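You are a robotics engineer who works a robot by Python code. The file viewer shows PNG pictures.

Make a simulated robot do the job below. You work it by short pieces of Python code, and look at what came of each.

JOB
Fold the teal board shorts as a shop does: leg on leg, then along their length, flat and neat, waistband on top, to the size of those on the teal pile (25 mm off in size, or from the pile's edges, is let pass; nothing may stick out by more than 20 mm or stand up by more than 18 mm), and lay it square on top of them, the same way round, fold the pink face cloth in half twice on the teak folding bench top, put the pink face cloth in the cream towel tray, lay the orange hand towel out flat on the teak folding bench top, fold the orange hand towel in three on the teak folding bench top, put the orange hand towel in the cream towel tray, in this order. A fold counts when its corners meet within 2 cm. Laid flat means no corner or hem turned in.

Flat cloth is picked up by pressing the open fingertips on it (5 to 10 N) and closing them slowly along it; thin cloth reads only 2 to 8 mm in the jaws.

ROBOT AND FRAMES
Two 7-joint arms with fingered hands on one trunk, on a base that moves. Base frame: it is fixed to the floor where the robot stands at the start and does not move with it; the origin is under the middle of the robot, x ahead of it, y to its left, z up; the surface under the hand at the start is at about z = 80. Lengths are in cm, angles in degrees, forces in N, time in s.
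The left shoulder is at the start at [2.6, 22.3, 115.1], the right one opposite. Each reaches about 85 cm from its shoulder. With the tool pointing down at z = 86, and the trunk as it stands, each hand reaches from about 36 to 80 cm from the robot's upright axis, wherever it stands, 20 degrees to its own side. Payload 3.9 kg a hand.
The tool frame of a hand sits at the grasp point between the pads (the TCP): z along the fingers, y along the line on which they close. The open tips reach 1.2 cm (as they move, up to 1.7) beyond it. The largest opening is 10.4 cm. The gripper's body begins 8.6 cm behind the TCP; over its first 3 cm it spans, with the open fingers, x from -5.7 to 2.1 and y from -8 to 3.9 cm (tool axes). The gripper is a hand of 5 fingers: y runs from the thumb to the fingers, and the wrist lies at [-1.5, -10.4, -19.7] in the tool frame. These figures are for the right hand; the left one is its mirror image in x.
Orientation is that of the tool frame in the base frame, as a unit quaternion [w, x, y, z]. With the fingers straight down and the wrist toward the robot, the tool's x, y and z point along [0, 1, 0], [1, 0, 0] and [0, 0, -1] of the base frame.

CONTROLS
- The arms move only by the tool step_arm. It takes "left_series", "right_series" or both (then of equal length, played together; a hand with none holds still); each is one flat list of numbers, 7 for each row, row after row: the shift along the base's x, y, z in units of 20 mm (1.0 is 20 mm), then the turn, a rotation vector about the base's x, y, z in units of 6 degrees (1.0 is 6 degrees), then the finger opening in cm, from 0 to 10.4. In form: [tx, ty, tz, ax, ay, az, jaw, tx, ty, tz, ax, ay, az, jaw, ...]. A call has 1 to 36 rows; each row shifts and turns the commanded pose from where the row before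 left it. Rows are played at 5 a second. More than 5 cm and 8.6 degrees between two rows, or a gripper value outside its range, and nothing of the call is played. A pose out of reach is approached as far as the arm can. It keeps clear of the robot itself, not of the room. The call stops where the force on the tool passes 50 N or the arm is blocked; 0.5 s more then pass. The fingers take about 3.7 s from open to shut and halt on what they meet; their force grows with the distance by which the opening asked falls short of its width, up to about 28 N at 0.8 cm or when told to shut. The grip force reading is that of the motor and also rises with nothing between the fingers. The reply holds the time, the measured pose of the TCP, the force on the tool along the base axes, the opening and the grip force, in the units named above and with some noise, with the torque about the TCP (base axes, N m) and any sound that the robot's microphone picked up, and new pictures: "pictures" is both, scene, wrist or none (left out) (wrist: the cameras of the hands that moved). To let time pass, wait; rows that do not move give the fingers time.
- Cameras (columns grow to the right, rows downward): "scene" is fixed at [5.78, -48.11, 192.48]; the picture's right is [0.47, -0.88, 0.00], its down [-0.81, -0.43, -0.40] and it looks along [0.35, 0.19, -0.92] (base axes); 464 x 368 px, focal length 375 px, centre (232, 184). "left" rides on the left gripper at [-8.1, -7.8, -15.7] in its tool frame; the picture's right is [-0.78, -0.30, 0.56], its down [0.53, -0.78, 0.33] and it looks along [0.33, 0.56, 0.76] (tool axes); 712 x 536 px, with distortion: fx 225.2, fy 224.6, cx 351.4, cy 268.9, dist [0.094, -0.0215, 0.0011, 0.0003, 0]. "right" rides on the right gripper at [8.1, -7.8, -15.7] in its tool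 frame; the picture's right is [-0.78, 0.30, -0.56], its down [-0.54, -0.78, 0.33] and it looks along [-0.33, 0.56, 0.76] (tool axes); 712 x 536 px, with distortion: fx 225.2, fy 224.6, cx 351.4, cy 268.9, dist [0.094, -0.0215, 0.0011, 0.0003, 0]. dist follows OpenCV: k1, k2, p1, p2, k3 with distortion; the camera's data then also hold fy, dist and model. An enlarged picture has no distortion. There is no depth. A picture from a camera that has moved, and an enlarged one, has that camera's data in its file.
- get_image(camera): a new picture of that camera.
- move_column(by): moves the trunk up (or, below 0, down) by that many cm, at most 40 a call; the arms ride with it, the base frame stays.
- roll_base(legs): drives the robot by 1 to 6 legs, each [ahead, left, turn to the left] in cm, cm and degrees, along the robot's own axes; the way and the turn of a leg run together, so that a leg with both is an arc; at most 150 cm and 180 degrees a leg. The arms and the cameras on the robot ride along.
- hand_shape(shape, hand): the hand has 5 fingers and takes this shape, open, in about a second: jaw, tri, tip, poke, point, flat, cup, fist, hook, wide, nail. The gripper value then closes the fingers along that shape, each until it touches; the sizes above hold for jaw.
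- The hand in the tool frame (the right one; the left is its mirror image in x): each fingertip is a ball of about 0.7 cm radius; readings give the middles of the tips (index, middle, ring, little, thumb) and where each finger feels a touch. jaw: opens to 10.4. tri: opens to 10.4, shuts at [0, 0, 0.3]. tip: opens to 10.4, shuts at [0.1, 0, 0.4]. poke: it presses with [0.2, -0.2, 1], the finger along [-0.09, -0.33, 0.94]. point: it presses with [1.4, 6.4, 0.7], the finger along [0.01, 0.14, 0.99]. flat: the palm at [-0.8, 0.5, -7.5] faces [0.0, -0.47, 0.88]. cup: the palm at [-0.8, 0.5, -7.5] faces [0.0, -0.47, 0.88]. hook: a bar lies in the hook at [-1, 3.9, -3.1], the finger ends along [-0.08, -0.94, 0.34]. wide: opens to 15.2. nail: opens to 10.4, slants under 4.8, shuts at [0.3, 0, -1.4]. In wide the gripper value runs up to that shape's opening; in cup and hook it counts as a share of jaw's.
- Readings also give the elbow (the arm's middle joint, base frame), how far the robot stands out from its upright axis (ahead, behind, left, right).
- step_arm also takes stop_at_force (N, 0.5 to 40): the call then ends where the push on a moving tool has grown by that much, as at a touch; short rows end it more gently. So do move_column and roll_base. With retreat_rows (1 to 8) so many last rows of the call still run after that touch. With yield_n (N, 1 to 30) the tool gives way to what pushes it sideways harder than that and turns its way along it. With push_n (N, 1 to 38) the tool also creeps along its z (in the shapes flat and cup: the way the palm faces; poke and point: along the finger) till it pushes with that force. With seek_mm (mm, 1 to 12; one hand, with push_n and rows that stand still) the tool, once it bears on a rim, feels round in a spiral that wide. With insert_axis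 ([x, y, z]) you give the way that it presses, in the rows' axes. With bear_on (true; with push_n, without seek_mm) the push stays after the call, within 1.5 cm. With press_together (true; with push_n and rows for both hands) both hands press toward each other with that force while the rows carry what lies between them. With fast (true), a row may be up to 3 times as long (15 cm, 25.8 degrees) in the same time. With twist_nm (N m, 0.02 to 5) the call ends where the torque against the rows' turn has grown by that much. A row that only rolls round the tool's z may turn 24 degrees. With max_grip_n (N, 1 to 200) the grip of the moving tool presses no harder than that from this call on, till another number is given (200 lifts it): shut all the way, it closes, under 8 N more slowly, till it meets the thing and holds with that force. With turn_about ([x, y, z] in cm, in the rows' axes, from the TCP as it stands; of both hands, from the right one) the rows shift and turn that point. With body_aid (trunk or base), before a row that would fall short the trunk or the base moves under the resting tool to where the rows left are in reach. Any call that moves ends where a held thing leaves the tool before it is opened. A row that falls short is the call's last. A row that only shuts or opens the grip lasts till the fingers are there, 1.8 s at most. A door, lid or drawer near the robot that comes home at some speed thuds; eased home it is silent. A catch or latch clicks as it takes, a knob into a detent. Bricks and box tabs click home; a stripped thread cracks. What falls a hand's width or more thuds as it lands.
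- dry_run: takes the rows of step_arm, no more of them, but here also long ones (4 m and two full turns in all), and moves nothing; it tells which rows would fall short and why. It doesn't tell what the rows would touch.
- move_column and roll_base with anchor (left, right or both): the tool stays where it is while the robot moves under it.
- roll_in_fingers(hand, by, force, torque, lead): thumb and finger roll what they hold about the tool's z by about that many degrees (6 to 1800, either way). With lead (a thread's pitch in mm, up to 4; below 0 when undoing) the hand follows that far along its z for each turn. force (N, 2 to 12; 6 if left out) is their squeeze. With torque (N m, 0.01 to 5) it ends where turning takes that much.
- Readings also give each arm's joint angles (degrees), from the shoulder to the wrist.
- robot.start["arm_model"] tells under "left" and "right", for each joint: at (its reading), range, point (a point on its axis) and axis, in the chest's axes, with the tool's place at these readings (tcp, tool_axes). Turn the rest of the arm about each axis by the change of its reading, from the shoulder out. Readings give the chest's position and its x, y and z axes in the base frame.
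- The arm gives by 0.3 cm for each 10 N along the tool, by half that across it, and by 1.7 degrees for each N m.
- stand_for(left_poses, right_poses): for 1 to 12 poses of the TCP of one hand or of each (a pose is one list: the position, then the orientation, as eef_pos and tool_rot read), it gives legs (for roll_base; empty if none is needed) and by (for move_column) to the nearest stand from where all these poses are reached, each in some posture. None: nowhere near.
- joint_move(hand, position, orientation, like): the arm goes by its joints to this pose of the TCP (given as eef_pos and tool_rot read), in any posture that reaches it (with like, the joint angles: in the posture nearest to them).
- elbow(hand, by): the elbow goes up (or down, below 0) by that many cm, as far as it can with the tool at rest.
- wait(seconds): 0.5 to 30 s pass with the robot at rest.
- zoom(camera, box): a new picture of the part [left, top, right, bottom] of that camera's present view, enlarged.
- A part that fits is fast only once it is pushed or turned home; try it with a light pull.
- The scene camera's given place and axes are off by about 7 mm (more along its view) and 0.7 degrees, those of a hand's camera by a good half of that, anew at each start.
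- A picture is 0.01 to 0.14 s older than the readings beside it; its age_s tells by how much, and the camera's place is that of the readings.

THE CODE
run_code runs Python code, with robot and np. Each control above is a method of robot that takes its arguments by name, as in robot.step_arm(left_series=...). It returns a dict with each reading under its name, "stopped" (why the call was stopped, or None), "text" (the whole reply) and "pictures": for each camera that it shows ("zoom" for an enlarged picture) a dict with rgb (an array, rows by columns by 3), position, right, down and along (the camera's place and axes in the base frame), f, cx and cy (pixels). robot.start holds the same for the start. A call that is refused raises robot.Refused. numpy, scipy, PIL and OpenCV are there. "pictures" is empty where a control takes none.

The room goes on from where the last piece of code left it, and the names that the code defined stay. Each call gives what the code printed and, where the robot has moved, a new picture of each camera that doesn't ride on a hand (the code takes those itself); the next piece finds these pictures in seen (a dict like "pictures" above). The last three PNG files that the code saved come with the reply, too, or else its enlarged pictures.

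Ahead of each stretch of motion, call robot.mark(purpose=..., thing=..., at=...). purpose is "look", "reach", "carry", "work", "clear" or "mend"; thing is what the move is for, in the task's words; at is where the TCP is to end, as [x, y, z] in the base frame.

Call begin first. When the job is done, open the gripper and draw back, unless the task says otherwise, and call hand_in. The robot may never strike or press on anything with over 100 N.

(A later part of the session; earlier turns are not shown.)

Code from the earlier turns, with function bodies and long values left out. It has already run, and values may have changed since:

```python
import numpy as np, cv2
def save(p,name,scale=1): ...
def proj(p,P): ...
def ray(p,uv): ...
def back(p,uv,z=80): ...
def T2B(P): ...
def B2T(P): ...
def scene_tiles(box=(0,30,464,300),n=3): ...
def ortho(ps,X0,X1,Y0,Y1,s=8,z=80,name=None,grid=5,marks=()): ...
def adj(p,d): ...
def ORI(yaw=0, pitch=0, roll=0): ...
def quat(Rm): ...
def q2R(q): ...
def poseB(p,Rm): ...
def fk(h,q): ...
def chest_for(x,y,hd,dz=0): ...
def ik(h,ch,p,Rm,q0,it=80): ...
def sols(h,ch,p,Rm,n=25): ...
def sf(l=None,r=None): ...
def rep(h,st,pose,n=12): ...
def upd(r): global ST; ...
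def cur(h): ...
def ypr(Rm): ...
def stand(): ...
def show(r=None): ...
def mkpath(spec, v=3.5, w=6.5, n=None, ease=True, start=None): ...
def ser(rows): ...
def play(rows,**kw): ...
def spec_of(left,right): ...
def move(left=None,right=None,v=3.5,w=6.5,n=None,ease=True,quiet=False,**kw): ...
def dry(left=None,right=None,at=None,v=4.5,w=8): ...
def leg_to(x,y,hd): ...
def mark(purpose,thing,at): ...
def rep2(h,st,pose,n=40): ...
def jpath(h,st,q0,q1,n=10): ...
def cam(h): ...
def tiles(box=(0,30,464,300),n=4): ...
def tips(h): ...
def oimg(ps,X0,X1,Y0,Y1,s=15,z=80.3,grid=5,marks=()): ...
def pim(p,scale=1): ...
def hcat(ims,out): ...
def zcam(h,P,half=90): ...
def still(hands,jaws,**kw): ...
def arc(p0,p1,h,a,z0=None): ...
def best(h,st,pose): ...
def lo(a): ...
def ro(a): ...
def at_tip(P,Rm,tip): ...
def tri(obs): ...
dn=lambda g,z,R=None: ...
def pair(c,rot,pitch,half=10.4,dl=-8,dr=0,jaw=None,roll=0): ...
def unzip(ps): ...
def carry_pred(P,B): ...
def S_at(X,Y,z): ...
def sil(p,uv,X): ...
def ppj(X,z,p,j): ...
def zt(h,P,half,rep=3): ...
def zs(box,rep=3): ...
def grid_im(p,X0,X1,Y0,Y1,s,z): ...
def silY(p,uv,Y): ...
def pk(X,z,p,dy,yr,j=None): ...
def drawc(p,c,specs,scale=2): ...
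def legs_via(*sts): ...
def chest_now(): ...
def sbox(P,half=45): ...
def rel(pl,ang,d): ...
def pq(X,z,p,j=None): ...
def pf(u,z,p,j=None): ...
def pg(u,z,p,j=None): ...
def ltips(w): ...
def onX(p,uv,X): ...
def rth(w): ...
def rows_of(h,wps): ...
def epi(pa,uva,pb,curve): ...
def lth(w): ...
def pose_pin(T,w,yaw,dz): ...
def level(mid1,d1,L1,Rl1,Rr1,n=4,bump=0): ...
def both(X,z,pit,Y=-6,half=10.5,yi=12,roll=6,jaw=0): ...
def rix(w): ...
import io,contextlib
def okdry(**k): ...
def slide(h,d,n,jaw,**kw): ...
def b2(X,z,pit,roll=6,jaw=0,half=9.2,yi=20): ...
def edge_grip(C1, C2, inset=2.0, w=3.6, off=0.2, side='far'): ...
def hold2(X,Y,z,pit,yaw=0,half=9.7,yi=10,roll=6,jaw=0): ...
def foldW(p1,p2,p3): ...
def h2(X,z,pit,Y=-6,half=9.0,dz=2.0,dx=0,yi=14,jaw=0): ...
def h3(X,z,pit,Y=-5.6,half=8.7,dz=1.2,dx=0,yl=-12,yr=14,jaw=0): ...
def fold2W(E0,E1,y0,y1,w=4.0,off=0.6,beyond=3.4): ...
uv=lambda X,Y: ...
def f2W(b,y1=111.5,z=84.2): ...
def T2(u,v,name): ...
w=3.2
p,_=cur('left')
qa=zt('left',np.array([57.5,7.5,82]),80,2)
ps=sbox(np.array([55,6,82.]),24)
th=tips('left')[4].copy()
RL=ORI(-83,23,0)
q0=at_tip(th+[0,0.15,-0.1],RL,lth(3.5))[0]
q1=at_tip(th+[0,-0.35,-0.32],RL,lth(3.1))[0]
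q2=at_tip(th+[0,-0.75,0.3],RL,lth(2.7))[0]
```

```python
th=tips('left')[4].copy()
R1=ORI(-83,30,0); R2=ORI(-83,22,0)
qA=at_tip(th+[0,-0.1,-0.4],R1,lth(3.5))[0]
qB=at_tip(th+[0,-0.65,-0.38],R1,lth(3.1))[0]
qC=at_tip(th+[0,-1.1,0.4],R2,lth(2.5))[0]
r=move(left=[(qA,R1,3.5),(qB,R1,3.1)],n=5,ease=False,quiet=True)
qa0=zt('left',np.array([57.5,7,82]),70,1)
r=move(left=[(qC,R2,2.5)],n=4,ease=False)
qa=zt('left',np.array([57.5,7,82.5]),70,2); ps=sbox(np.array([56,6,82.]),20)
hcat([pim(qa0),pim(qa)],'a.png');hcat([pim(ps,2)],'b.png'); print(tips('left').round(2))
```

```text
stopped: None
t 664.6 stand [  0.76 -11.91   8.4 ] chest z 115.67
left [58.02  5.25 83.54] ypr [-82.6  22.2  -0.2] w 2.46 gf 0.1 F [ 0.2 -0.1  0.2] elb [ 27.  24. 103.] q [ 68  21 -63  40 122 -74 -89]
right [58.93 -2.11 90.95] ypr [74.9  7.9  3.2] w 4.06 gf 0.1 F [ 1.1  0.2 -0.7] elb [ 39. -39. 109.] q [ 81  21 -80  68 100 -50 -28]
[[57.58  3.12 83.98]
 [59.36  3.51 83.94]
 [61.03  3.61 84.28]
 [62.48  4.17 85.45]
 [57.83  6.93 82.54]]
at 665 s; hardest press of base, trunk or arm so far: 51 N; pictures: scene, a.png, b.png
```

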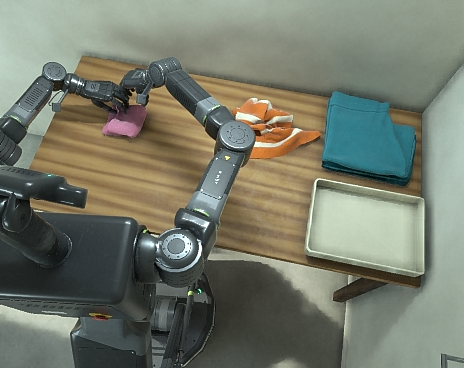

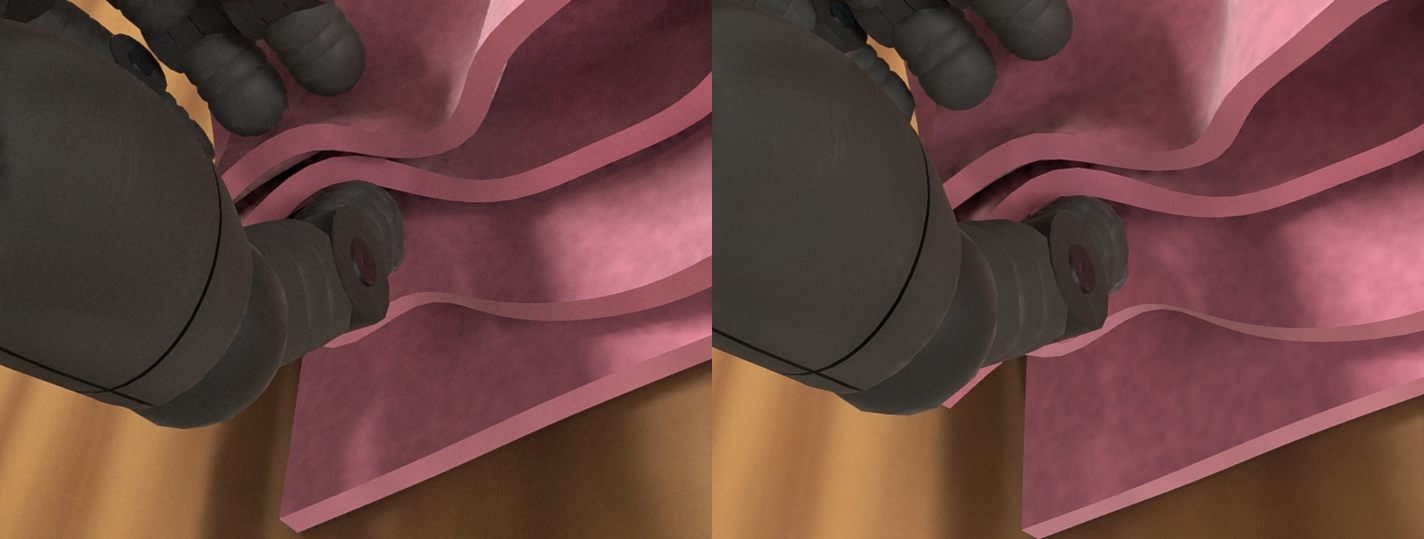

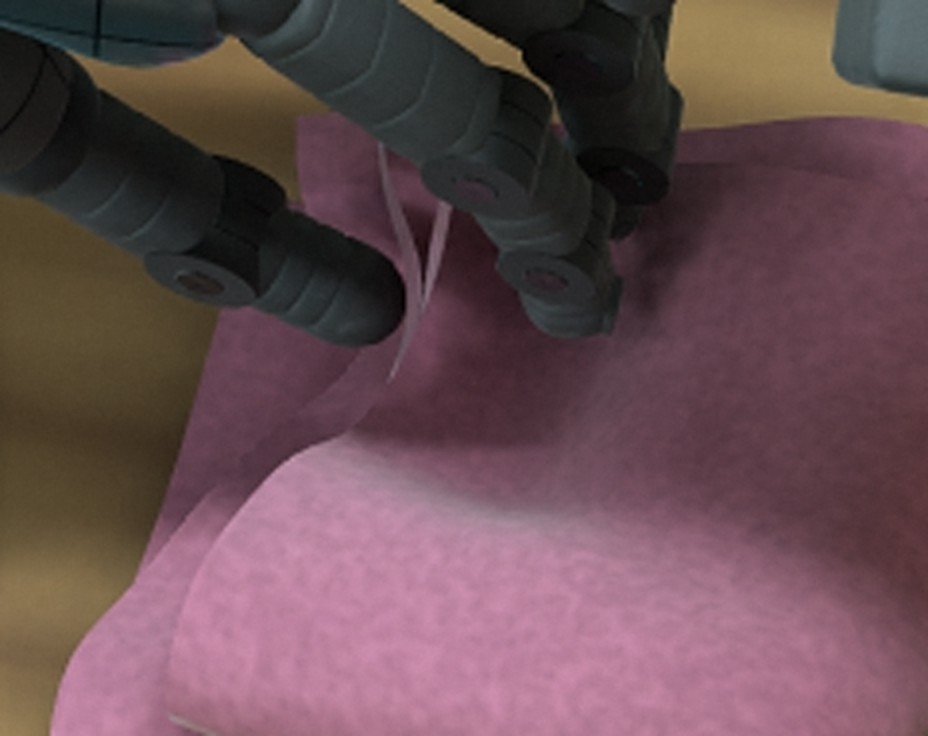

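```python
th=tips('left')[4].copy()
R3=ORI(-83,16,0)
ws=[2.0,1.5,1.0,0.5,0.0]
W=[(at_tip(th+[0,0.0,0.05*i],R3 if i>0 else ORI(-83,19,0),lth(max(x,0.8)))[0],R3 if i>0 else ORI(-83,19,0),x) for i,x in enumerate(ws)]
r=move(left=W,n=8,ease=False,quiet=True,max_grip_n=12)
r=still(['left'],[0,0]); show(r)
qa=zt('left',np.array([57.5,7,82.5]),90,2); ps=sbox(np.array([56,6,82.]),24)
hcat([pim(qa),pim(ps,1.5)],'a.png')
```

```text
stopped: None
t 667.3 stand [  0.76 -11.91   8.4 ] chest z 115.67
left [57.95  5.84 83.3 ] ypr [-83.3  16.1   0.1] w 1.06 gf 11.4 F [-0.4  0.   0.4] elb [ 27.  25. 104.] q [ 70  21 -66  42 118 -73 -85]
right [58.93 -2.11 90.95] ypr [74.9  7.9  3.2] w 4.06 gf 0.0 F [ 1.2  0.2 -0.4] elb [ 39. -39. 109.] q [ 81  21 -80  68 100 -50 -28]
at 667 s; hardest press of base, trunk or arm so far: 51 N; pictures: scene, a.png
```

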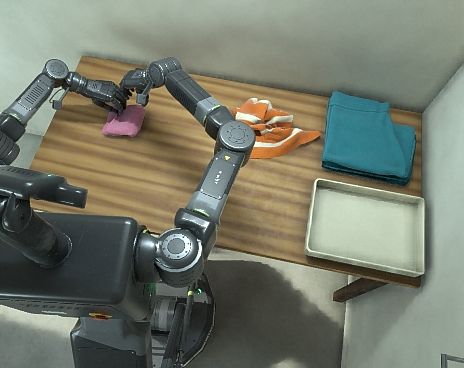

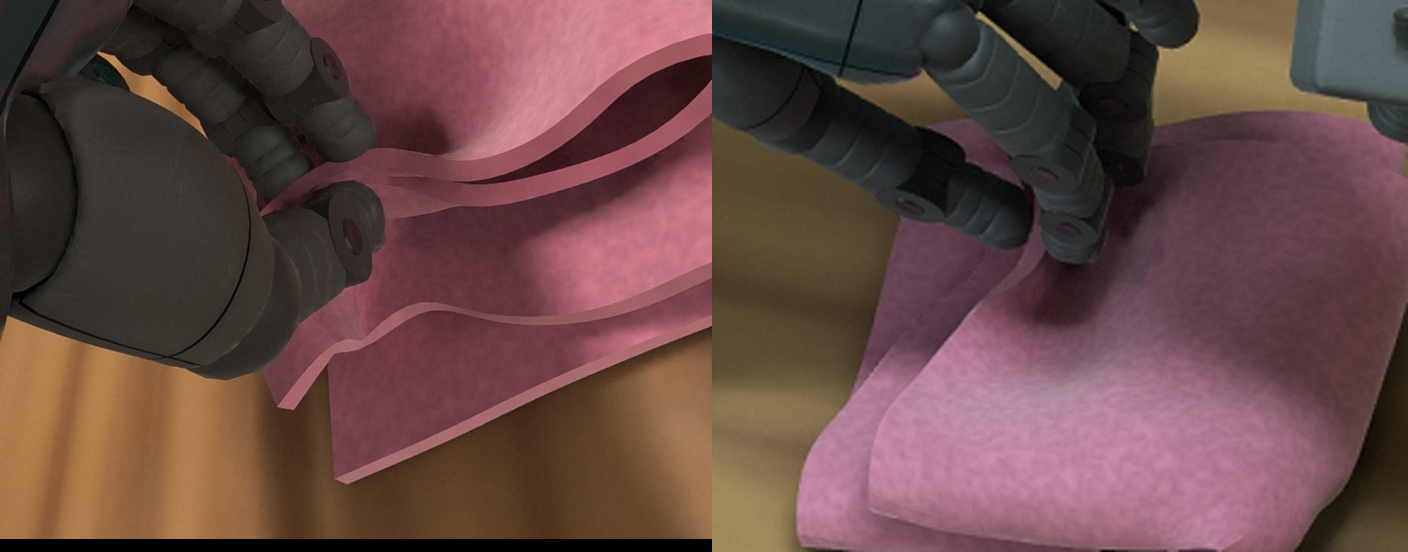

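```python
print('AL',B2T(back(qa,(335,478),80.45)[0]), 'edge',B2T(back(qa,(700,320),80.45)[0]))
p,_=cur('left')
mark('work','pink face cloth',p+[-0.3,3.5,0.5])
r=move(left=[(p+[0,0.3,2.2],ORI(-82,20,0),0),(p+[-0.3,2.6,2.0],ORI(-80,26,0),0)],n=8)
qa=zt('left',np.array([56,8.5,83]),125,2); ps=sbox(np.array([56,6,82.]),26); qb=zt('right',np.array([56,5,83]),90,2)
hcat([pim(qa),pim(qb)],'a.png');hcat([pim(ps,2)],'b.png')
```

```text
AL [60.01  9.88 80.45] edge [51.99  9.21 80.45]
stopped: None
t 669.4 stand [  0.76 -11.91   8.4 ] chest z 115.67
left [57.63  8.53 85.29] ypr [-79.9  25.8  -0.2] w 1.02 gf 11.7 F [-0.2 -0.1 -0.1] elb [ 26.  27. 103.] q [ 66  26 -59  43 124 -75 -88]
right [58.94 -2.09 90.95] ypr [74.9  7.9  3.2] w 4.06 gf 0.0 F [ 1.   0.1 -0.3] elb [ 39. -39. 109.] q [ 81  21 -80  68 100 -50 -28]
at 669 s; hardest press of base, trunk or arm so far: 51 N; pictures: scene, a.png, b.png
```

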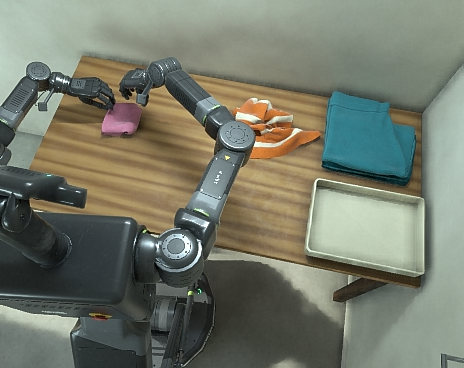

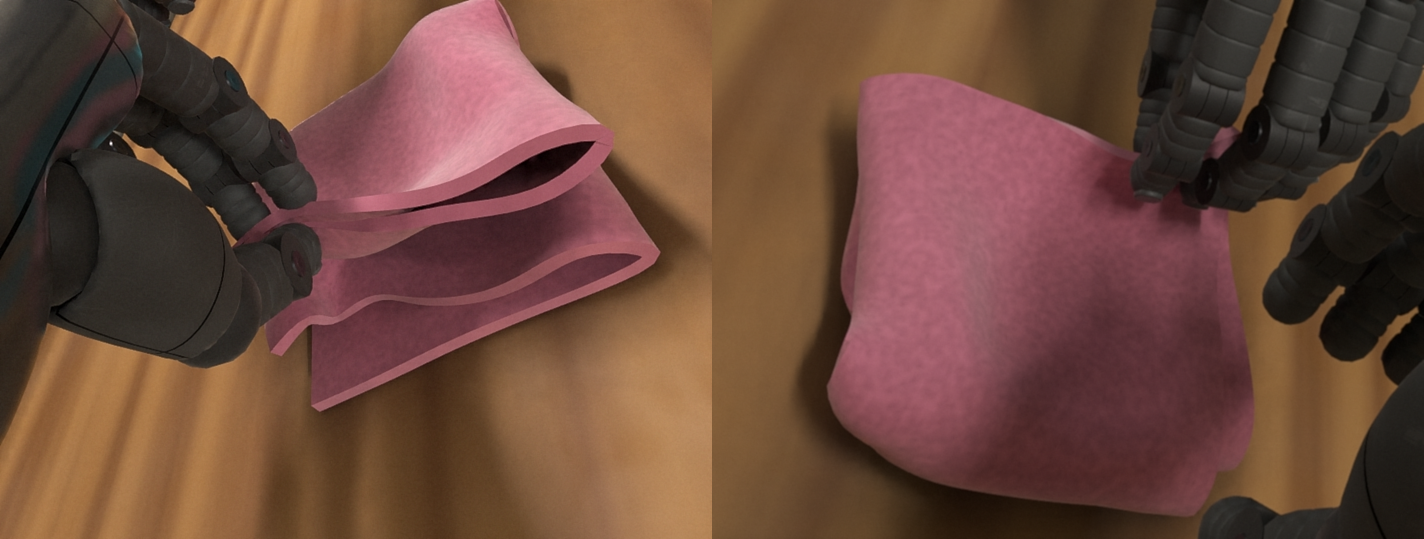

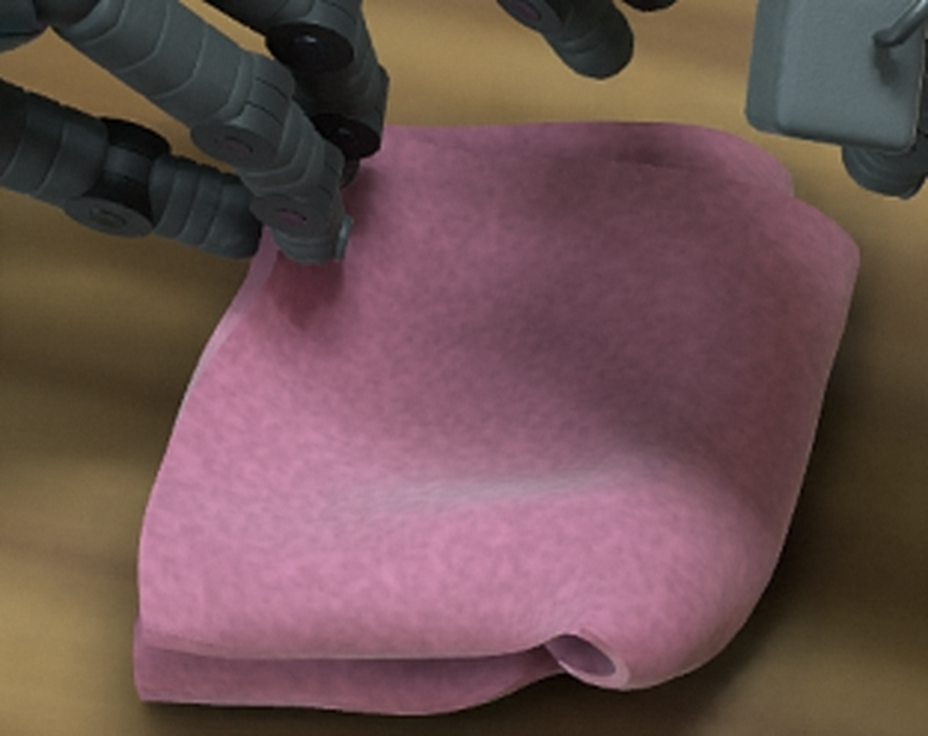

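```python
print('AL',B2T(back(qa,(312,404),80.45)[0]))
print('BL',[B2T(back(qa,(270,349),z)[0]).round(1) for z in (82,82.5,83)])
print('spine bottom',tri([(qa,(660,253)),(ps,(140/2,698/2))]))
print('spine top',tri([(qa,(612,135)),(ps,(143/2,636/2))]))
cA=np.array([(268,232),(248,290),(215,345),(185,410),(158,480),(143,540)])/2
for u in [(320,202),(380,198),(440,183),(500,158)]:
    print('Atop',u,epi(qa,np.array(u),ps,cA))
print(tips('left').round(2))
```

```text
AL [59.81 10.33 80.45]
BL [array([60.4,  9.1, 82. ]), array([60. ,  9.5, 82.5]), array([59.5,  9.9, 83. ])]
spine bottom (array([49.16,  9.06, 80.74]), [11.0, 6.0])
spine top (array([48.81,  7.84, 83.88]), [13.1, 7.2])
Atop (320, 202) (array([55.95,  7.65, 85.47]), [0.4, 0.4], array([124., 145.]))
Atop (380, 198) (array([54.23,  8.07, 85.08]), [0.0, 0.2], array([101., 186.]))
Atop (440, 183) (array([52.57,  8.22, 84.85]), [0.1, 0.1], array([ 85., 225.]))
Atop (500, 158) (array([50.96,  8.14, 84.73]), [0.6, 0.6], array([ 73., 264.]))
[[57.19  7.3  85.47]
 [58.81  7.71 85.39]
 [60.5   8.31 85.47]
 [61.94  8.97 86.75]
 [57.47  8.93 84.98]]
at 669 s; hardest press of base, trunk or arm so far: 51 N; pictures: none, as the robot has not moved
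```

```python
p,Rm=cur('left')
RE=ORI(-80,26,0)
r=move(left=[(p+[0.1,1.35,-0.3],RE,0),(p+[0.1,1.5,-1.2],RE,0)],n=6,quiet=True)
qa0=zt('left',np.array([56,9,83]),125,1)
p,Rm=cur('left')
mark('clear','pink face cloth',[55,19,87])
r=move(left=[(p+[-0.1,0.55,0.0],ORI(-80,28,0),1.8),(p+[-0.15,1.0,0.4],ORI(-80,32,0),3.0)],n=5,ease=False,quiet=True)
r=move(left=[(p+[-0.6,3.5,2.0],ORI(-76,34,0),3.0),(np.array([55,19.5,86.5]),ORI(-50,33,0),3.0)],v=2.5,w=7)
qa=zt('left',np.array([55,8,82.5]),70,3); qb=zt('right',np.array([56,5,83]),90,2)
hcat([pim(qa0),pim(qa)],'a.png'); ps=sbox(np.array([56,5,82.]),26); hcat([pim(ps,2),pim(qb)],'b.png')
```

```text
stopped: None
t 674.2 stand [  0.76 -11.91   8.4 ] chest z 115.67
left [54.94 19.54 86.46] ypr [-49.9  33.2  -0.4] w 2.78 gf 0.1 F [-0.1  0.2  0.1] elb [ 13.  37. 101.] q [ 48  50 -50  73 130 -46 -76]
right [58.93 -2.05 90.94] ypr [74.8  7.9  3.3] w 4.06 gf 0.1 F [ 1.2  0.4 -0.6] elb [ 39. -39. 109.] q [ 81  21 -80  68 100 -50 -28]
at 674 s; hardest press of base, trunk or arm so far: 51 N; pictures: scene, a.png, b.png
```

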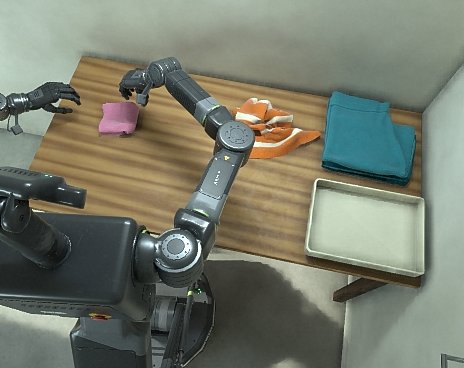

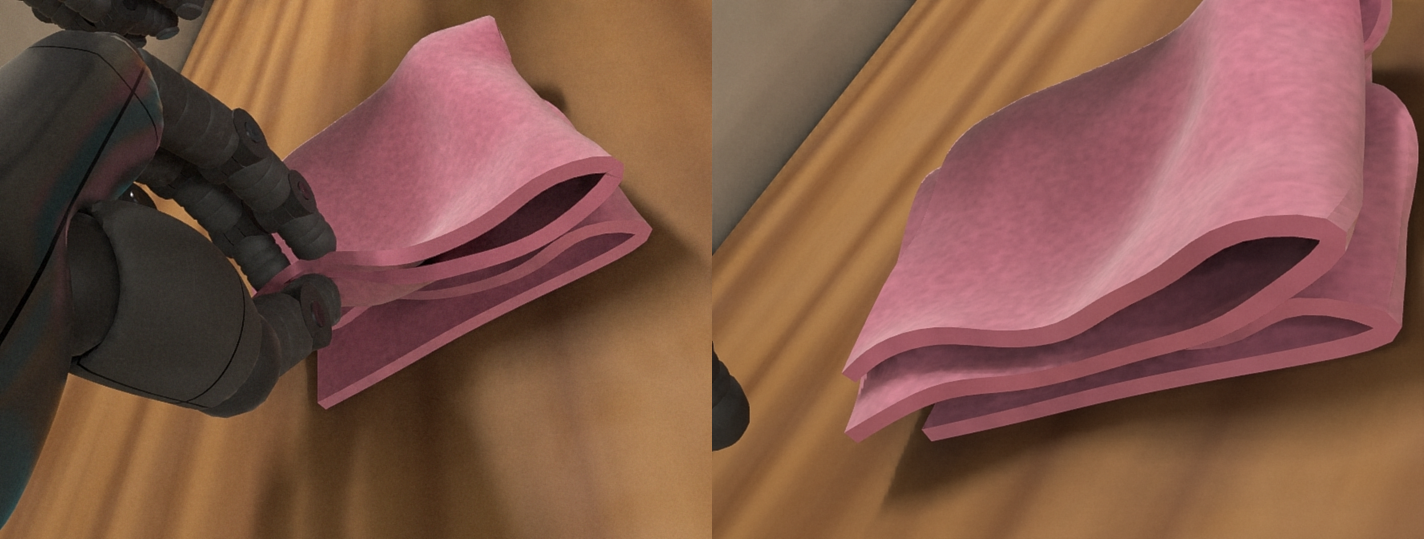

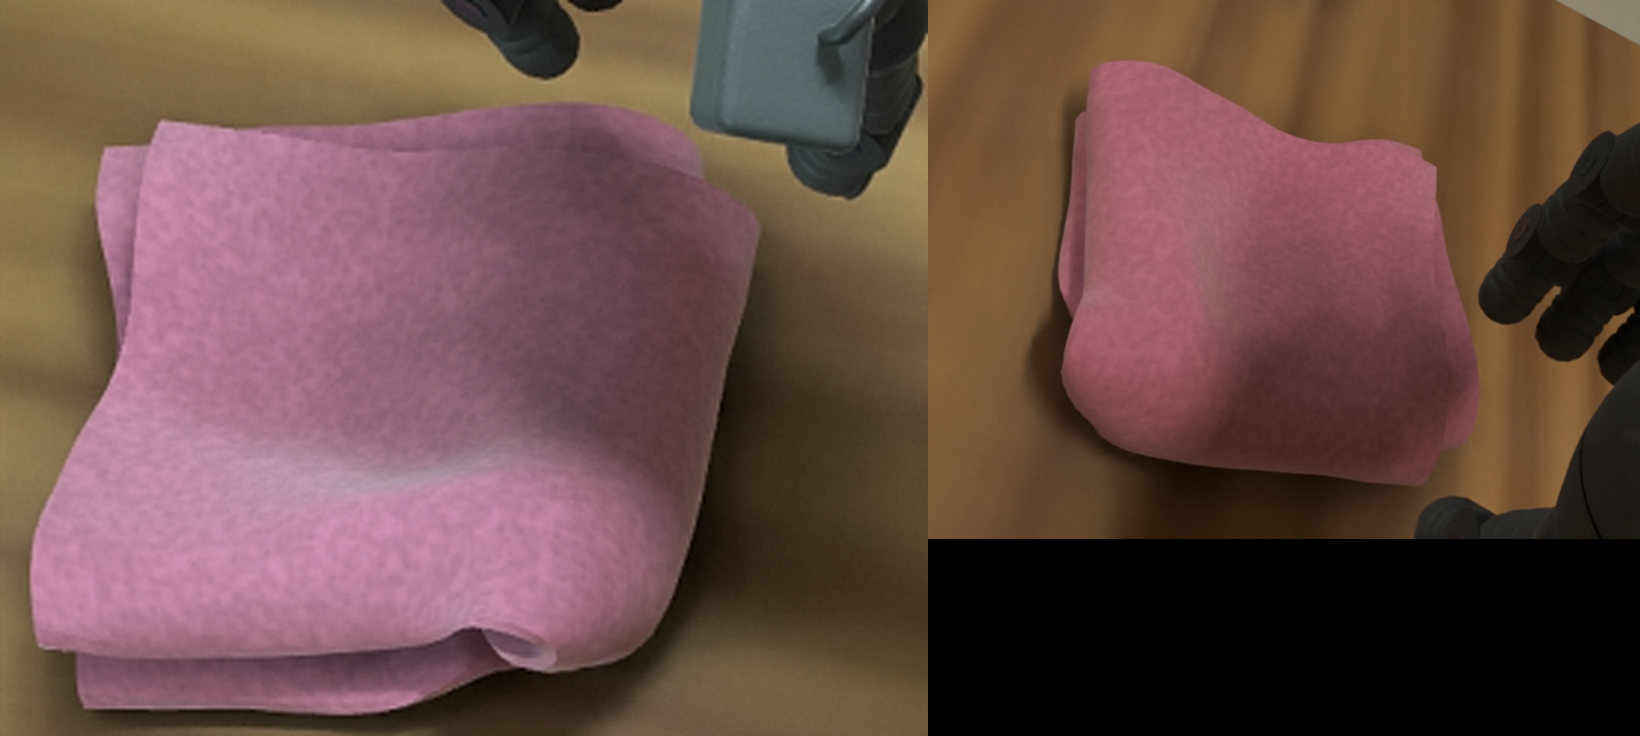

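```python
print('AL',B2T(back(qa,(922-712,429),80.5)[0]))
C=[T2((845-712,431),(103,147),'B right'),T2((842-712,374),(159,121),'A right')]
S1=T2((1398-712,325),(84,708),'spine bottom'); S2=T2((1346-712,226),(38,645),'spine top')
for n_,u,v in [('BR',(845-712,431),(1421-928,151)),('AR',(842-712,374),(1436-928,166))]:
    print(n_,tri([(qa,u),(qb,v)]))
qz=zt('left',np.array([59.5,10.5,82]),30,4); hcat([pim(qz)],'a.png')
for P in [(60,10,82.3),(60,10,81.7),(59.5,9.5,82)]: print(proj(qa,T2B(np.array(P,float)))+[712,0])
```

```text
AL [59.8  10.76 80.5 ]
B right [60.6  12.17 82.04] [7.5, 4.7]
A right [60.96 10.9  82.79] [7.1, 4.6]
spine bottom [49.12  9.02 80.64] [6.9, 2.6]
spine top [49.01  9.07 83.08] [8.0, 3.1]
BR (array([60.56, 12.31, 82.23]), [13.8, 8.9])
AR (array([60.82, 11.12, 83.05]), [13.7, 9.3])
[889.43 357.99]
[902.96 374.73]
[919.72 350.23]
at 674 s; hardest press of base, trunk or arm so far: 51 N; pictures: a.png
```

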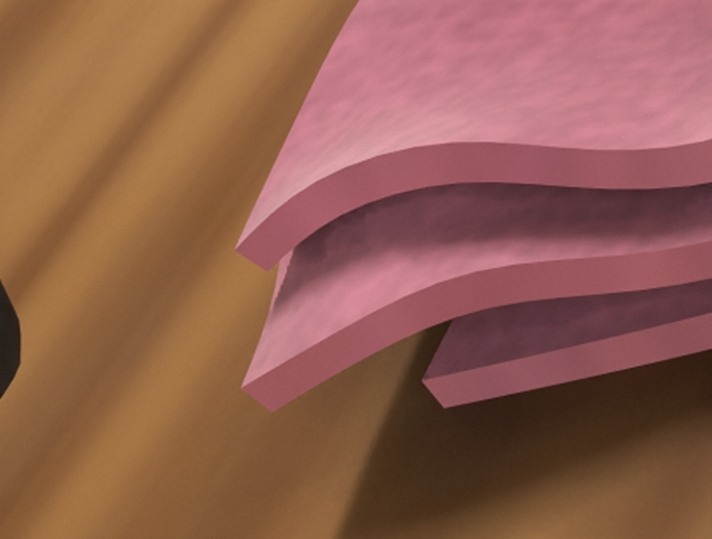

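```python
cB=np.array([(103,147),(97,190),(98,230),(108,280),(118,335)])/2
for u in [(880,408),(915,392),(960,381),(1000,374),(1050,368)]:
    print('Btop',u,epi(qa,np.array(u)-[712,0],ps,cB))
cA=np.array([(159,121),(142,180),(136,260),(128,340),(105,400),(70,460),(40,520)])/2
for u in [(880,342),(920,329),(970,329),(1020,327),(1070,314),(1130,285)]:
    print('Atop',u,epi(qa,np.array(u)-[712,0],ps,cA))
print([B2T(back(qa,np.array(u)-[712,0],80.5)[0]).round(2) for u in [(922,429),(1050,400),(1200,362)]])
```

```text
Btop (880, 408) (array([59.18, 11.77, 82.28]), [0.1, 0.1], array([ 49., 106.]))
Btop (915, 392) (array([58.3 , 11.35, 82.3 ]), [0.4, 0.1], array([ 51., 126.]))
Btop (960, 381) (array([57.33, 10.89, 82.07]), [0.2, 0.3], array([ 56., 152.]))
Btop (1000, 374) (array([56.63, 10.55, 81.88]), [5.2, 2.8], array([ 59., 168.]))
Btop (1050, 368) (array([56.09, 10.28, 81.83]), [29.9, 16.5], array([ 59., 168.]))
Atop (880, 342) (array([59.17, 10.55, 83.28]), [0.1, 0.2], array([71., 96.]))
Atop (920, 329) (array([58.07, 10.25, 83.24]), [0.4, 0.4], array([ 69., 122.]))
Atop (970, 329) (array([56.94, 10.08, 82.88]), [0.7, 0.3], array([ 66., 151.]))
Atop (1020, 327) (array([55.73,  9.98, 82.64]), [0.3, 0.1], array([ 60., 181.]))
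Atop (1070, 314) (array([54.33,  9.96, 82.76]), [0.3, 0.3], array([ 47., 209.]))
Atop (1130, 285) (array([52.68,  9.9 , 83.2 ]), [0.7, 0.5], array([ 30., 239.]))
[array([59.8 , 10.76, 80.5 ]), array([56.21, 10.1 , 80.5 ]), array([52.81,  9.35, 80.5 ])]
at 674 s; hardest press of base, trunk or arm so far: 51 N; pictures: none, as the robot has not moved
```

```python
Lw=[(np.array([51,27,83.2]),ORI(-60,56,0),2.0)]
if okdry(left=Lw):
    mark('look','pink face cloth',Lw[-1][0])
    r=move(left=Lw,v=2.5,w=6)
    qz=zt('left',np.array([58,10.5,81.7]),30,5); hcat([pim(qz,1.5)],'a.png'); print(B2T(qz['position']))
```

```text
stopped: None
t 676.5 stand [  0.76 -11.91   8.4 ] chest z 115.64
left [51.06 26.93 83.2 ] ypr [-60.3  56.    0.2] w 2.05 gf 0.0 F [-0.5  0.   0.4] elb [18. 32. 97.] q [  47   36  -28   27  140  -91 -110]
right [58.92 -2.05 90.96] ypr [74.9  7.9  3.2] w 4.06 gf 0.1 F [ 1.2  0.2 -0.2] elb [ 39. -39. 109.] q [ 81  21 -80  68 100 -50 -28]
[35.46 37.95 85.56]
at 677 s; hardest press of base, trunk or arm so far: 51 N; pictures: scene, a.png
```

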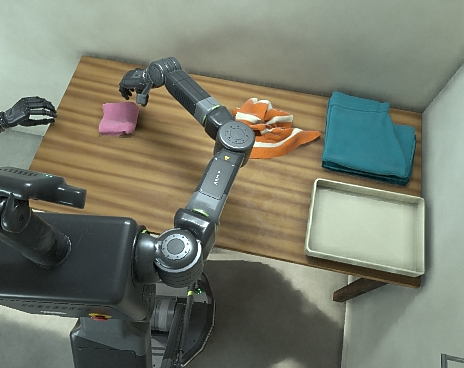

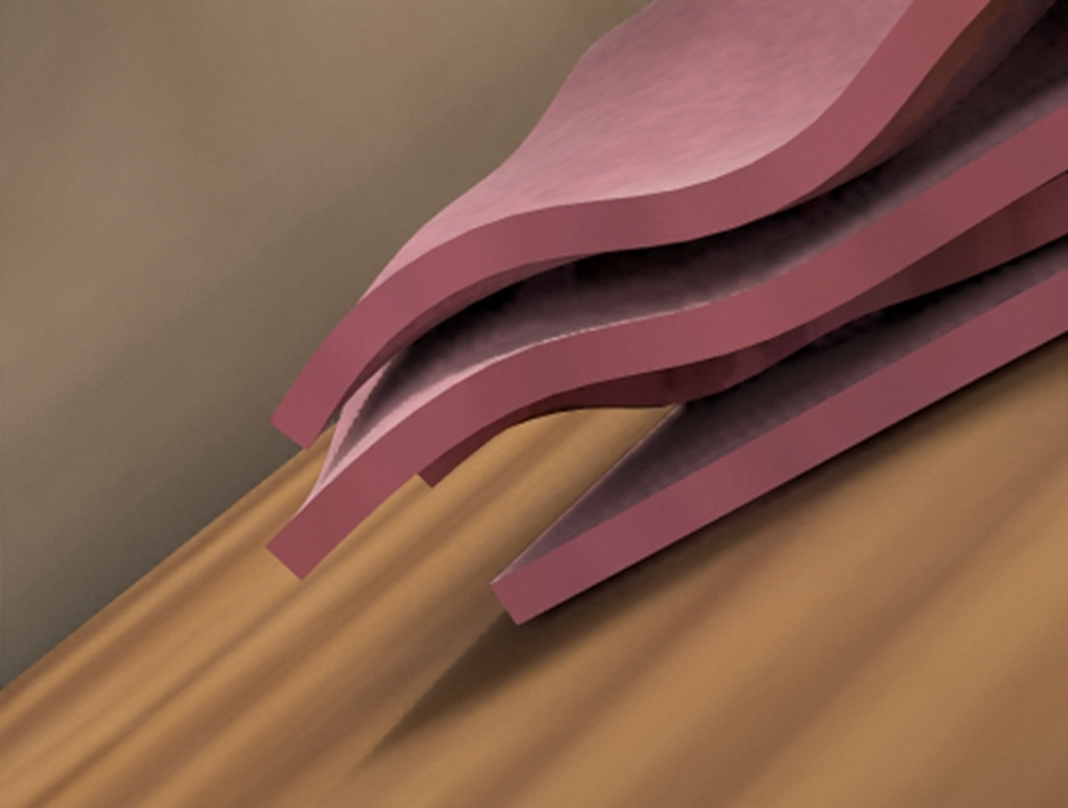

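```python
o=B2T(qz['position'])
def rayT(p,uv):
    d=B2T(ray(p,np.array(uv,float))[0]); return d/np.linalg.norm(d)
for n_,uv,Xs in [('AL',(520,626),[59.8,60.0]),('BR',(301,580),[60.6]),('AR',(305,450),[60.95]),('BL',(432,488),[59.8,60.2,60.6,61.0])]:
    d=rayT(qz,np.array(uv)/1.5); print(n_,[ (o+d*(X-o[0])/d[0]).round(2) for X in Xs])
print('BR',tri([(qz,np.array((266,546))/1.5),(ps,(103/2,147/2))]),'AR',tri([(qz,np.array((272,422))/1.5),(ps,(159/2,121/2))]))
print('AL',tri([(qz,np.array((491,583))/1.5),(qa,(922-712,429))]))
```

```text
AL [array([59.8 , 10.59, 80.13]), array([60.  , 10.37, 80.09])]
BR [array([60.6 , 11.74, 81.58])]
AR [array([60.95, 10.36, 82.42])]
BL [array([59.8 , 10.52, 81.58]), array([60.2 , 10.07, 81.52]), array([60.6 ,  9.62, 81.45]), array([61.  ,  9.17, 81.39])]
BR (array([60.56, 12.11, 82.15]), [13.3, 4.6]) AR (array([60.87, 10.8 , 82.94]), [13.1, 4.7])
AL (array([59.54, 10.92, 80.66]), [2.0, 1.1])
at 677 s; hardest press of base, trunk or arm so far: 51 N; pictures: none, as the robot has not moved
```

```python
camT=np.array([-8.1,-7.8,-15.7]); tgt=np.array([60,10.5,81.6])
c=[]
for X,Y,z,yw,pt,rl in [(56,24,83.5,-75,54,0),(58,22,83.5,-75,52,0),(60,22,83.5,-80,52,0),(56,20,84,-85,52,0),(60,20,84,-70,50,0),(55,24,84,-80,58,0)]:
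    Rm=ORI(yw,pt,rl); cam=np.array([X,Y,z])+Rm@camT; d=tgt-cam
    bb=io.StringIO()
    with contextlib.redirect_stdout(bb): ok=okdry(left=[(np.array([X,Y,z],float),Rm,2.0)])
    print((X,Y,z,yw,pt),cam.round(1),'az',np.degrees(np.arctan2(-d[1],d[0])).round(),'el',np.degrees(np.arctan2(-d[2],np.hypot(d[0],d[1]))).round(1),ok)
```

```text
(56, 24, 83.5, -75, 54) [43.7 38.6 86.4] az 60.0 el 8.4 False
(58, 22, 83.5, -75, 52) [45.7 36.5 87. ] az 61.0 el 10.4 False
(60, 22, 83.5, -80, 52) [49.  37.5 87. ] az 68.0 el 10.5 False
(56, 20, 84, -85, 52) [46.4 36.4 87.5] az 62.0 el 11.4 False
(60, 20, 84, -70, 50) [46.6 33.2 88.1] az 59.0 el 13.9 False
(55, 24, 84, -80, 58) [44.  39.8 85.7] az 61.0 el 7.0 False
at 677 s; hardest press of base, trunk or arm so far: 51 N; pictures: scene
```

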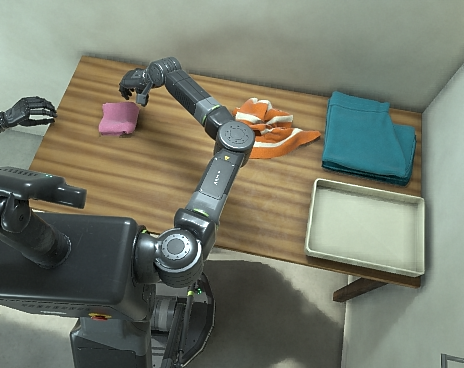

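```python
Lw=[(np.array([47,31,83.3]),ORI(-54,57,0),2.0),(np.array([42,33,82.4]),ORI(-44,59,0),2.0)]
if okdry(left=Lw):
    mark('look','pink face cloth',Lw[-1][0])
    r=move(left=Lw,v=2.5,w=6,stop_at_force=15) if False else move(left=Lw,v=2.5,w=6)
    qy=zt('left',np.array([58,10.5,81.7]),24,6); hcat([pim(qy,1.5)],'a.png'); print(B2T(qy['position']))
```

```text
stopped: None
t 678.1 stand [  0.76 -11.91   8.4 ] chest z 115.64
left [41.98 33.03 82.53] ypr [-44.   59.    0.3] w 2.05 gf 0.1 F [0.  0.1 0. ] elb [ 3. 33. 92.] q [  11   42    3   60  142  -77 -105]
right [58.91 -2.06 90.98] ypr [74.9  7.9  3.2] w 4.06 gf 0.1 F [ 1.4  0.  -0.3] elb [ 39. -39. 109.] q [ 81  20 -80  67 100 -50 -28]
[23.78 39.25 83.95]
at 678 s; hardest press of base, trunk or arm so far: 51 N; pictures: scene, a.png
```

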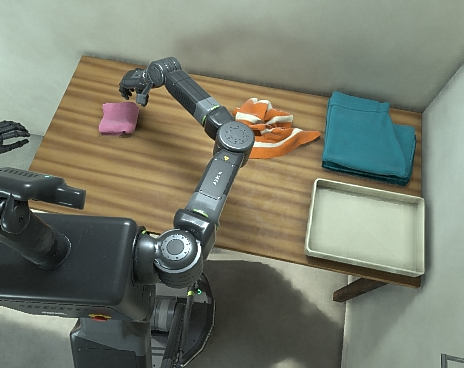

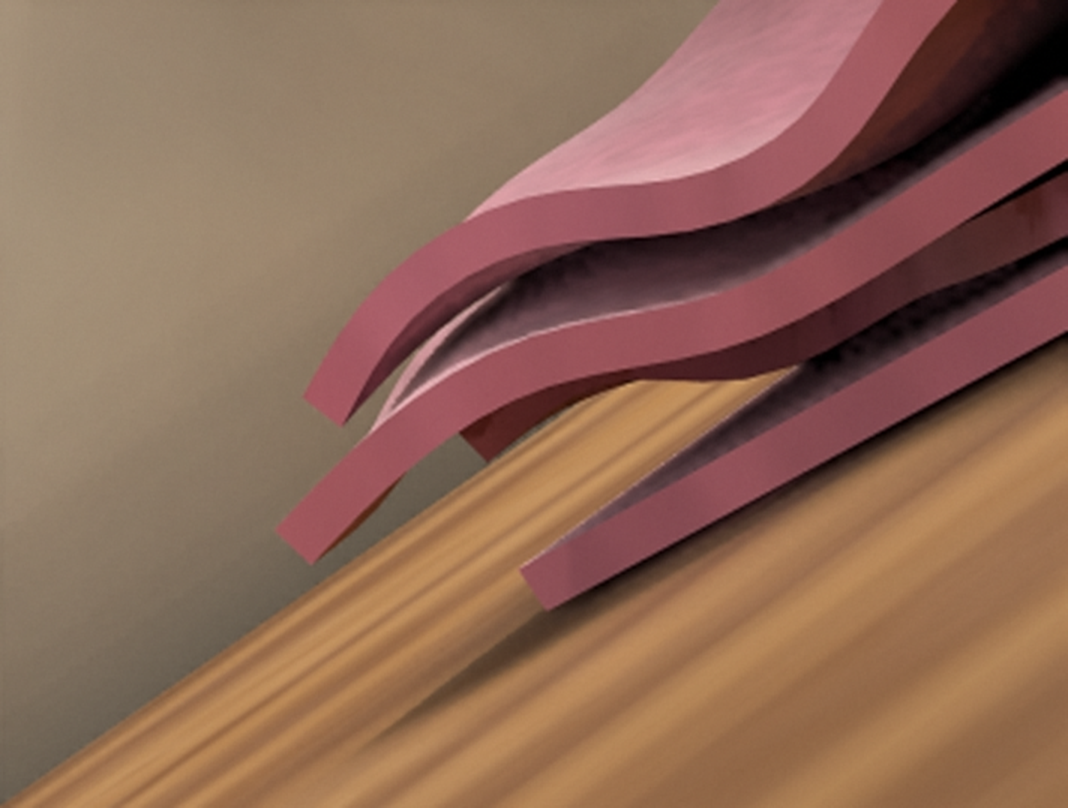

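```python
Cs={}
for n_,u,v in [('AL',(520,626),(548,611)),('BL',(432,488),(488,463)),('BR',(301,580),(313,565)),('AR',(305,450),(342,427))]:
    Cs[n_],e=tri([(qz,np.array(u)/1.5),(qy,np.array(v)/1.5)]); print(n_,Cs[n_],e)
import itertools
for a_,b_ in itertools.combinations(Cs,2): print(a_,b_,np.linalg.norm((Cs[a_]-Cs[b_])[:2]).round(2))
```

```text
AL [59.65 10.76 80.18] [0.6, 0.7]
BL [60.59  9.63 81.46] [0.0, 0.2]
BR [60.38 11.97 81.61] [0.4, 0.4]
AR [60.7  10.64 82.45] [0.4, 0.3]
AL BL 1.47
AL BR 1.42
AL AR 1.05
BL BR 2.36
BL AR 1.02
BR AR 1.37
at 678 s; hardest press of base, trunk or arm so far: 51 N; pictures: none, as the robot has not moved
```

```python
RL=ORI(-76,36,0); w=2.6
pre=at_tip(np.array([57.9,13.2,81.1]),RL,lth(w))[0]
Lw=[(np.array([46,29,85.5]),ORI(-50,52,0),2.2),(np.array([55,17,85]),ORI(-68,40,0),w),(pre+[-0.3,1.2,0.3],RL,w),(pre,RL,w)]
if okdry(left=Lw):
    mark('mend','pink face cloth',pre+[0,-2,0])
    r=move(left=Lw,v=2.5,w=6)
print(tips('left').round(2))
qa=zt('left',np.array([58,11,81.7]),75,3); ps=sbox(np.array([57,9,82.]),20)
hcat([pim(qa),pim(ps,1.5)],'a.png')
```

```text
stopped: None
t 681.8 stand [  0.76 -11.91   8.4 ] chest z 115.7
left [58.26 11.69 82.44] ypr [-75.9  35.9  -0.3] w 2.5 gf 0.2 F [-0.   0.3  0.5] elb [ 27.  23. 101.] q [  62   17  -32   21  110  -86 -102]
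right [58.92 -2.07 90.95] ypr [74.9  7.9  3.2] w 4.06 gf 0.1 F [ 1.6 -0.  -0.1] elb [ 39. -39. 109.] q [ 81  21 -80  68 100 -50 -28]
[[58.2   9.88 83.24]
 [59.75 10.15 83.31]
 [61.38 10.86 83.51]
 [62.58 11.6  84.62]
 [57.92 13.03 81.02]]
at 682 s; hardest press of base, trunk or arm so far: 51 N; pictures: scene, a.png
```

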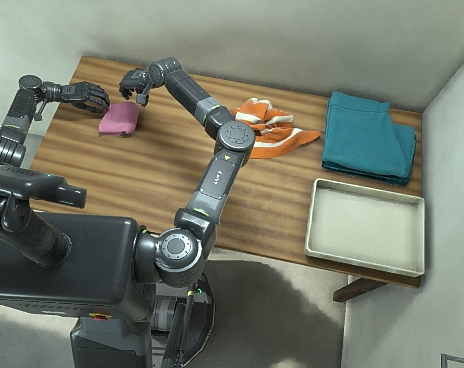

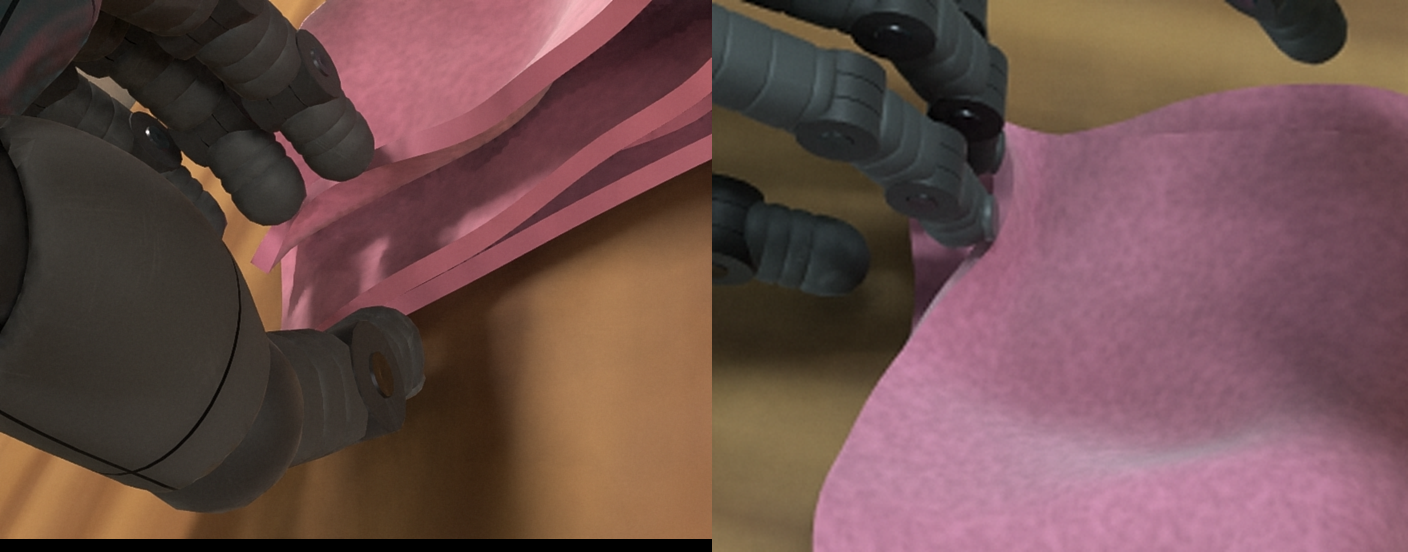

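```python
p,_=cur('left')
r=move(left=[(p+[-0.4,2.0,0.1],RL,2.6),(p+[-0.8,3.5,1.2],ORI(-74,40,0),4.2)],n=7)
qa=zt('left',np.array([58,10.5,81.7]),75,3); ps=sbox(np.array([56,6,82.]),26)
hcat([pim(qa),pim(ps,1.5)],'a.png'); print(tips('left').round(2))
```

```text
stopped: None
t 683.5 stand [  0.76 -11.91   8.4 ] chest z 115.7
left [57.42 15.24 83.62] ypr [-73.8  40.1   0. ] w 4.06 gf 0.1 F [-0.2  0.1  0.1] elb [ 26.  25. 101.] q [  61   21  -29   20  113  -89 -104]
right [58.93 -2.07 90.96] ypr [74.9  7.9  3.2] w 4.06 gf 0.0 F [ 1.1  0.3 -0.3] elb [ 39. -39. 109.] q [ 81  21 -80  68 100 -50 -28]
[[57.51 12.82 85.1 ]
 [59.21 13.27 85.15]
 [60.73 13.9  85.51]
 [61.94 14.87 86.42]
 [56.87 17.21 81.55]]
at 684 s; hardest press of base, trunk or arm so far: 51 N; pictures: scene, a.png
```

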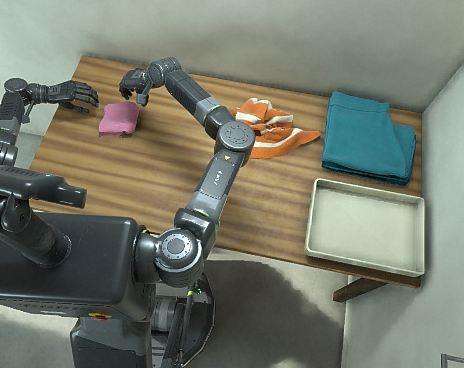

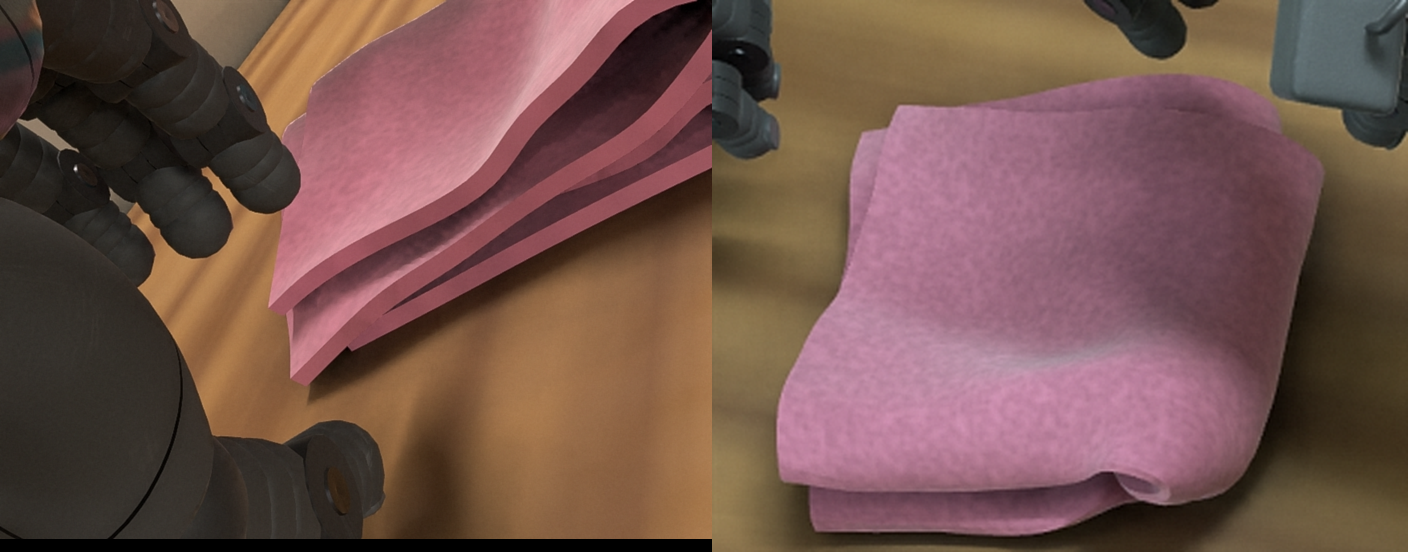

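```python
def T3(u,v,name,sc=1.5,off=712):
    P,e=tri([(qa,u),(ps,((v[0]-off)/sc,v[1]/sc))]); print(name,P,e); return P
T3((291,377),(862,132),'BR'); T3((268,305),(897,106),'AR')
print('AL bottom',B2T(back(qa,(351,351),80.15)[0]), B2T(back(qa,(700,175),80.15)[0]))
cB=(np.array([(862,132),(852,165),(849,215),(847,260)])-[712,0])/1.5
for u in [(330,333),(370,299),(420,266),(470,235)]:
    print('Btop',u,epi(qa,np.array(u),ps,cB))
```

```text
BR [60.84 11.78 80.78] [10.2, 5.8]
AR [61.07 10.5  82.  ] [9.3, 5.5]
AL bottom [59.61 10.79 80.15] [51.31  9.42 80.15]
Btop (330, 333) (array([59.19, 11.45, 81.14]), [0.4, 0.4], array([ 92., 124.]))
Btop (370, 299) (array([58.07, 11.05, 81.31]), [0.3, 0.3], array([ 91., 146.]))
Btop (420, 266) (array([56.82, 10.64, 81.36]), [0.4, 0.1], array([ 90., 173.]))
Btop (470, 235) (array([56.1 , 10.27, 81.61]), [25.6, 13.4], array([ 90., 173.]))
at 684 s; hardest press of base, trunk or arm so far: 51 N; pictures: none, as the robot has not moved
```

```python
R1=ORI(-80,29,0); t0=np.array([57.9,12.4,80.85])
A0=at_tip(t0+[0,0.3,1.8],R1,lth(3.6))[0]; A1=at_tip(t0,R1,lth(3.6))[0]
A2=at_tip(t0+[0,-0.55,0.0],ORI(-80,31,0),lth(3.1))[0]
A3=at_tip(t0+[0,-0.95,1.05],ORI(-80,20,0),lth(2.5))[0]
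Lw=[(A0+[-0.2,1.2,0.5],ORI(-78,33,0),3.8),(A0,R1,3.6),(A1,R1,3.6)]
if okdry(left=Lw+[(A2,ORI(-80,31,0),3.1),(A3,ORI(-80,20,0),2.5)]):
    r=move(left=Lw,v=1.2,w=4,quiet=True)
    qa0=zt('left',np.array([58,10.5,81.5]),70,2); ps0=sbox(np.array([57,9,82.]),20); print(tips('left').round(2))
    hcat([pim(qa0),pim(ps0,1.5)],'a.png')
```

```text
[[58.05  7.81 83.18]
 [59.77  8.17 83.24]
 [61.25  8.45 83.54]
 [62.74  9.09 84.8 ]
 [57.95 12.4  80.87]]
at 685 s; hardest press of base, trunk or arm so far: 51 N; pictures: scene, a.png
```

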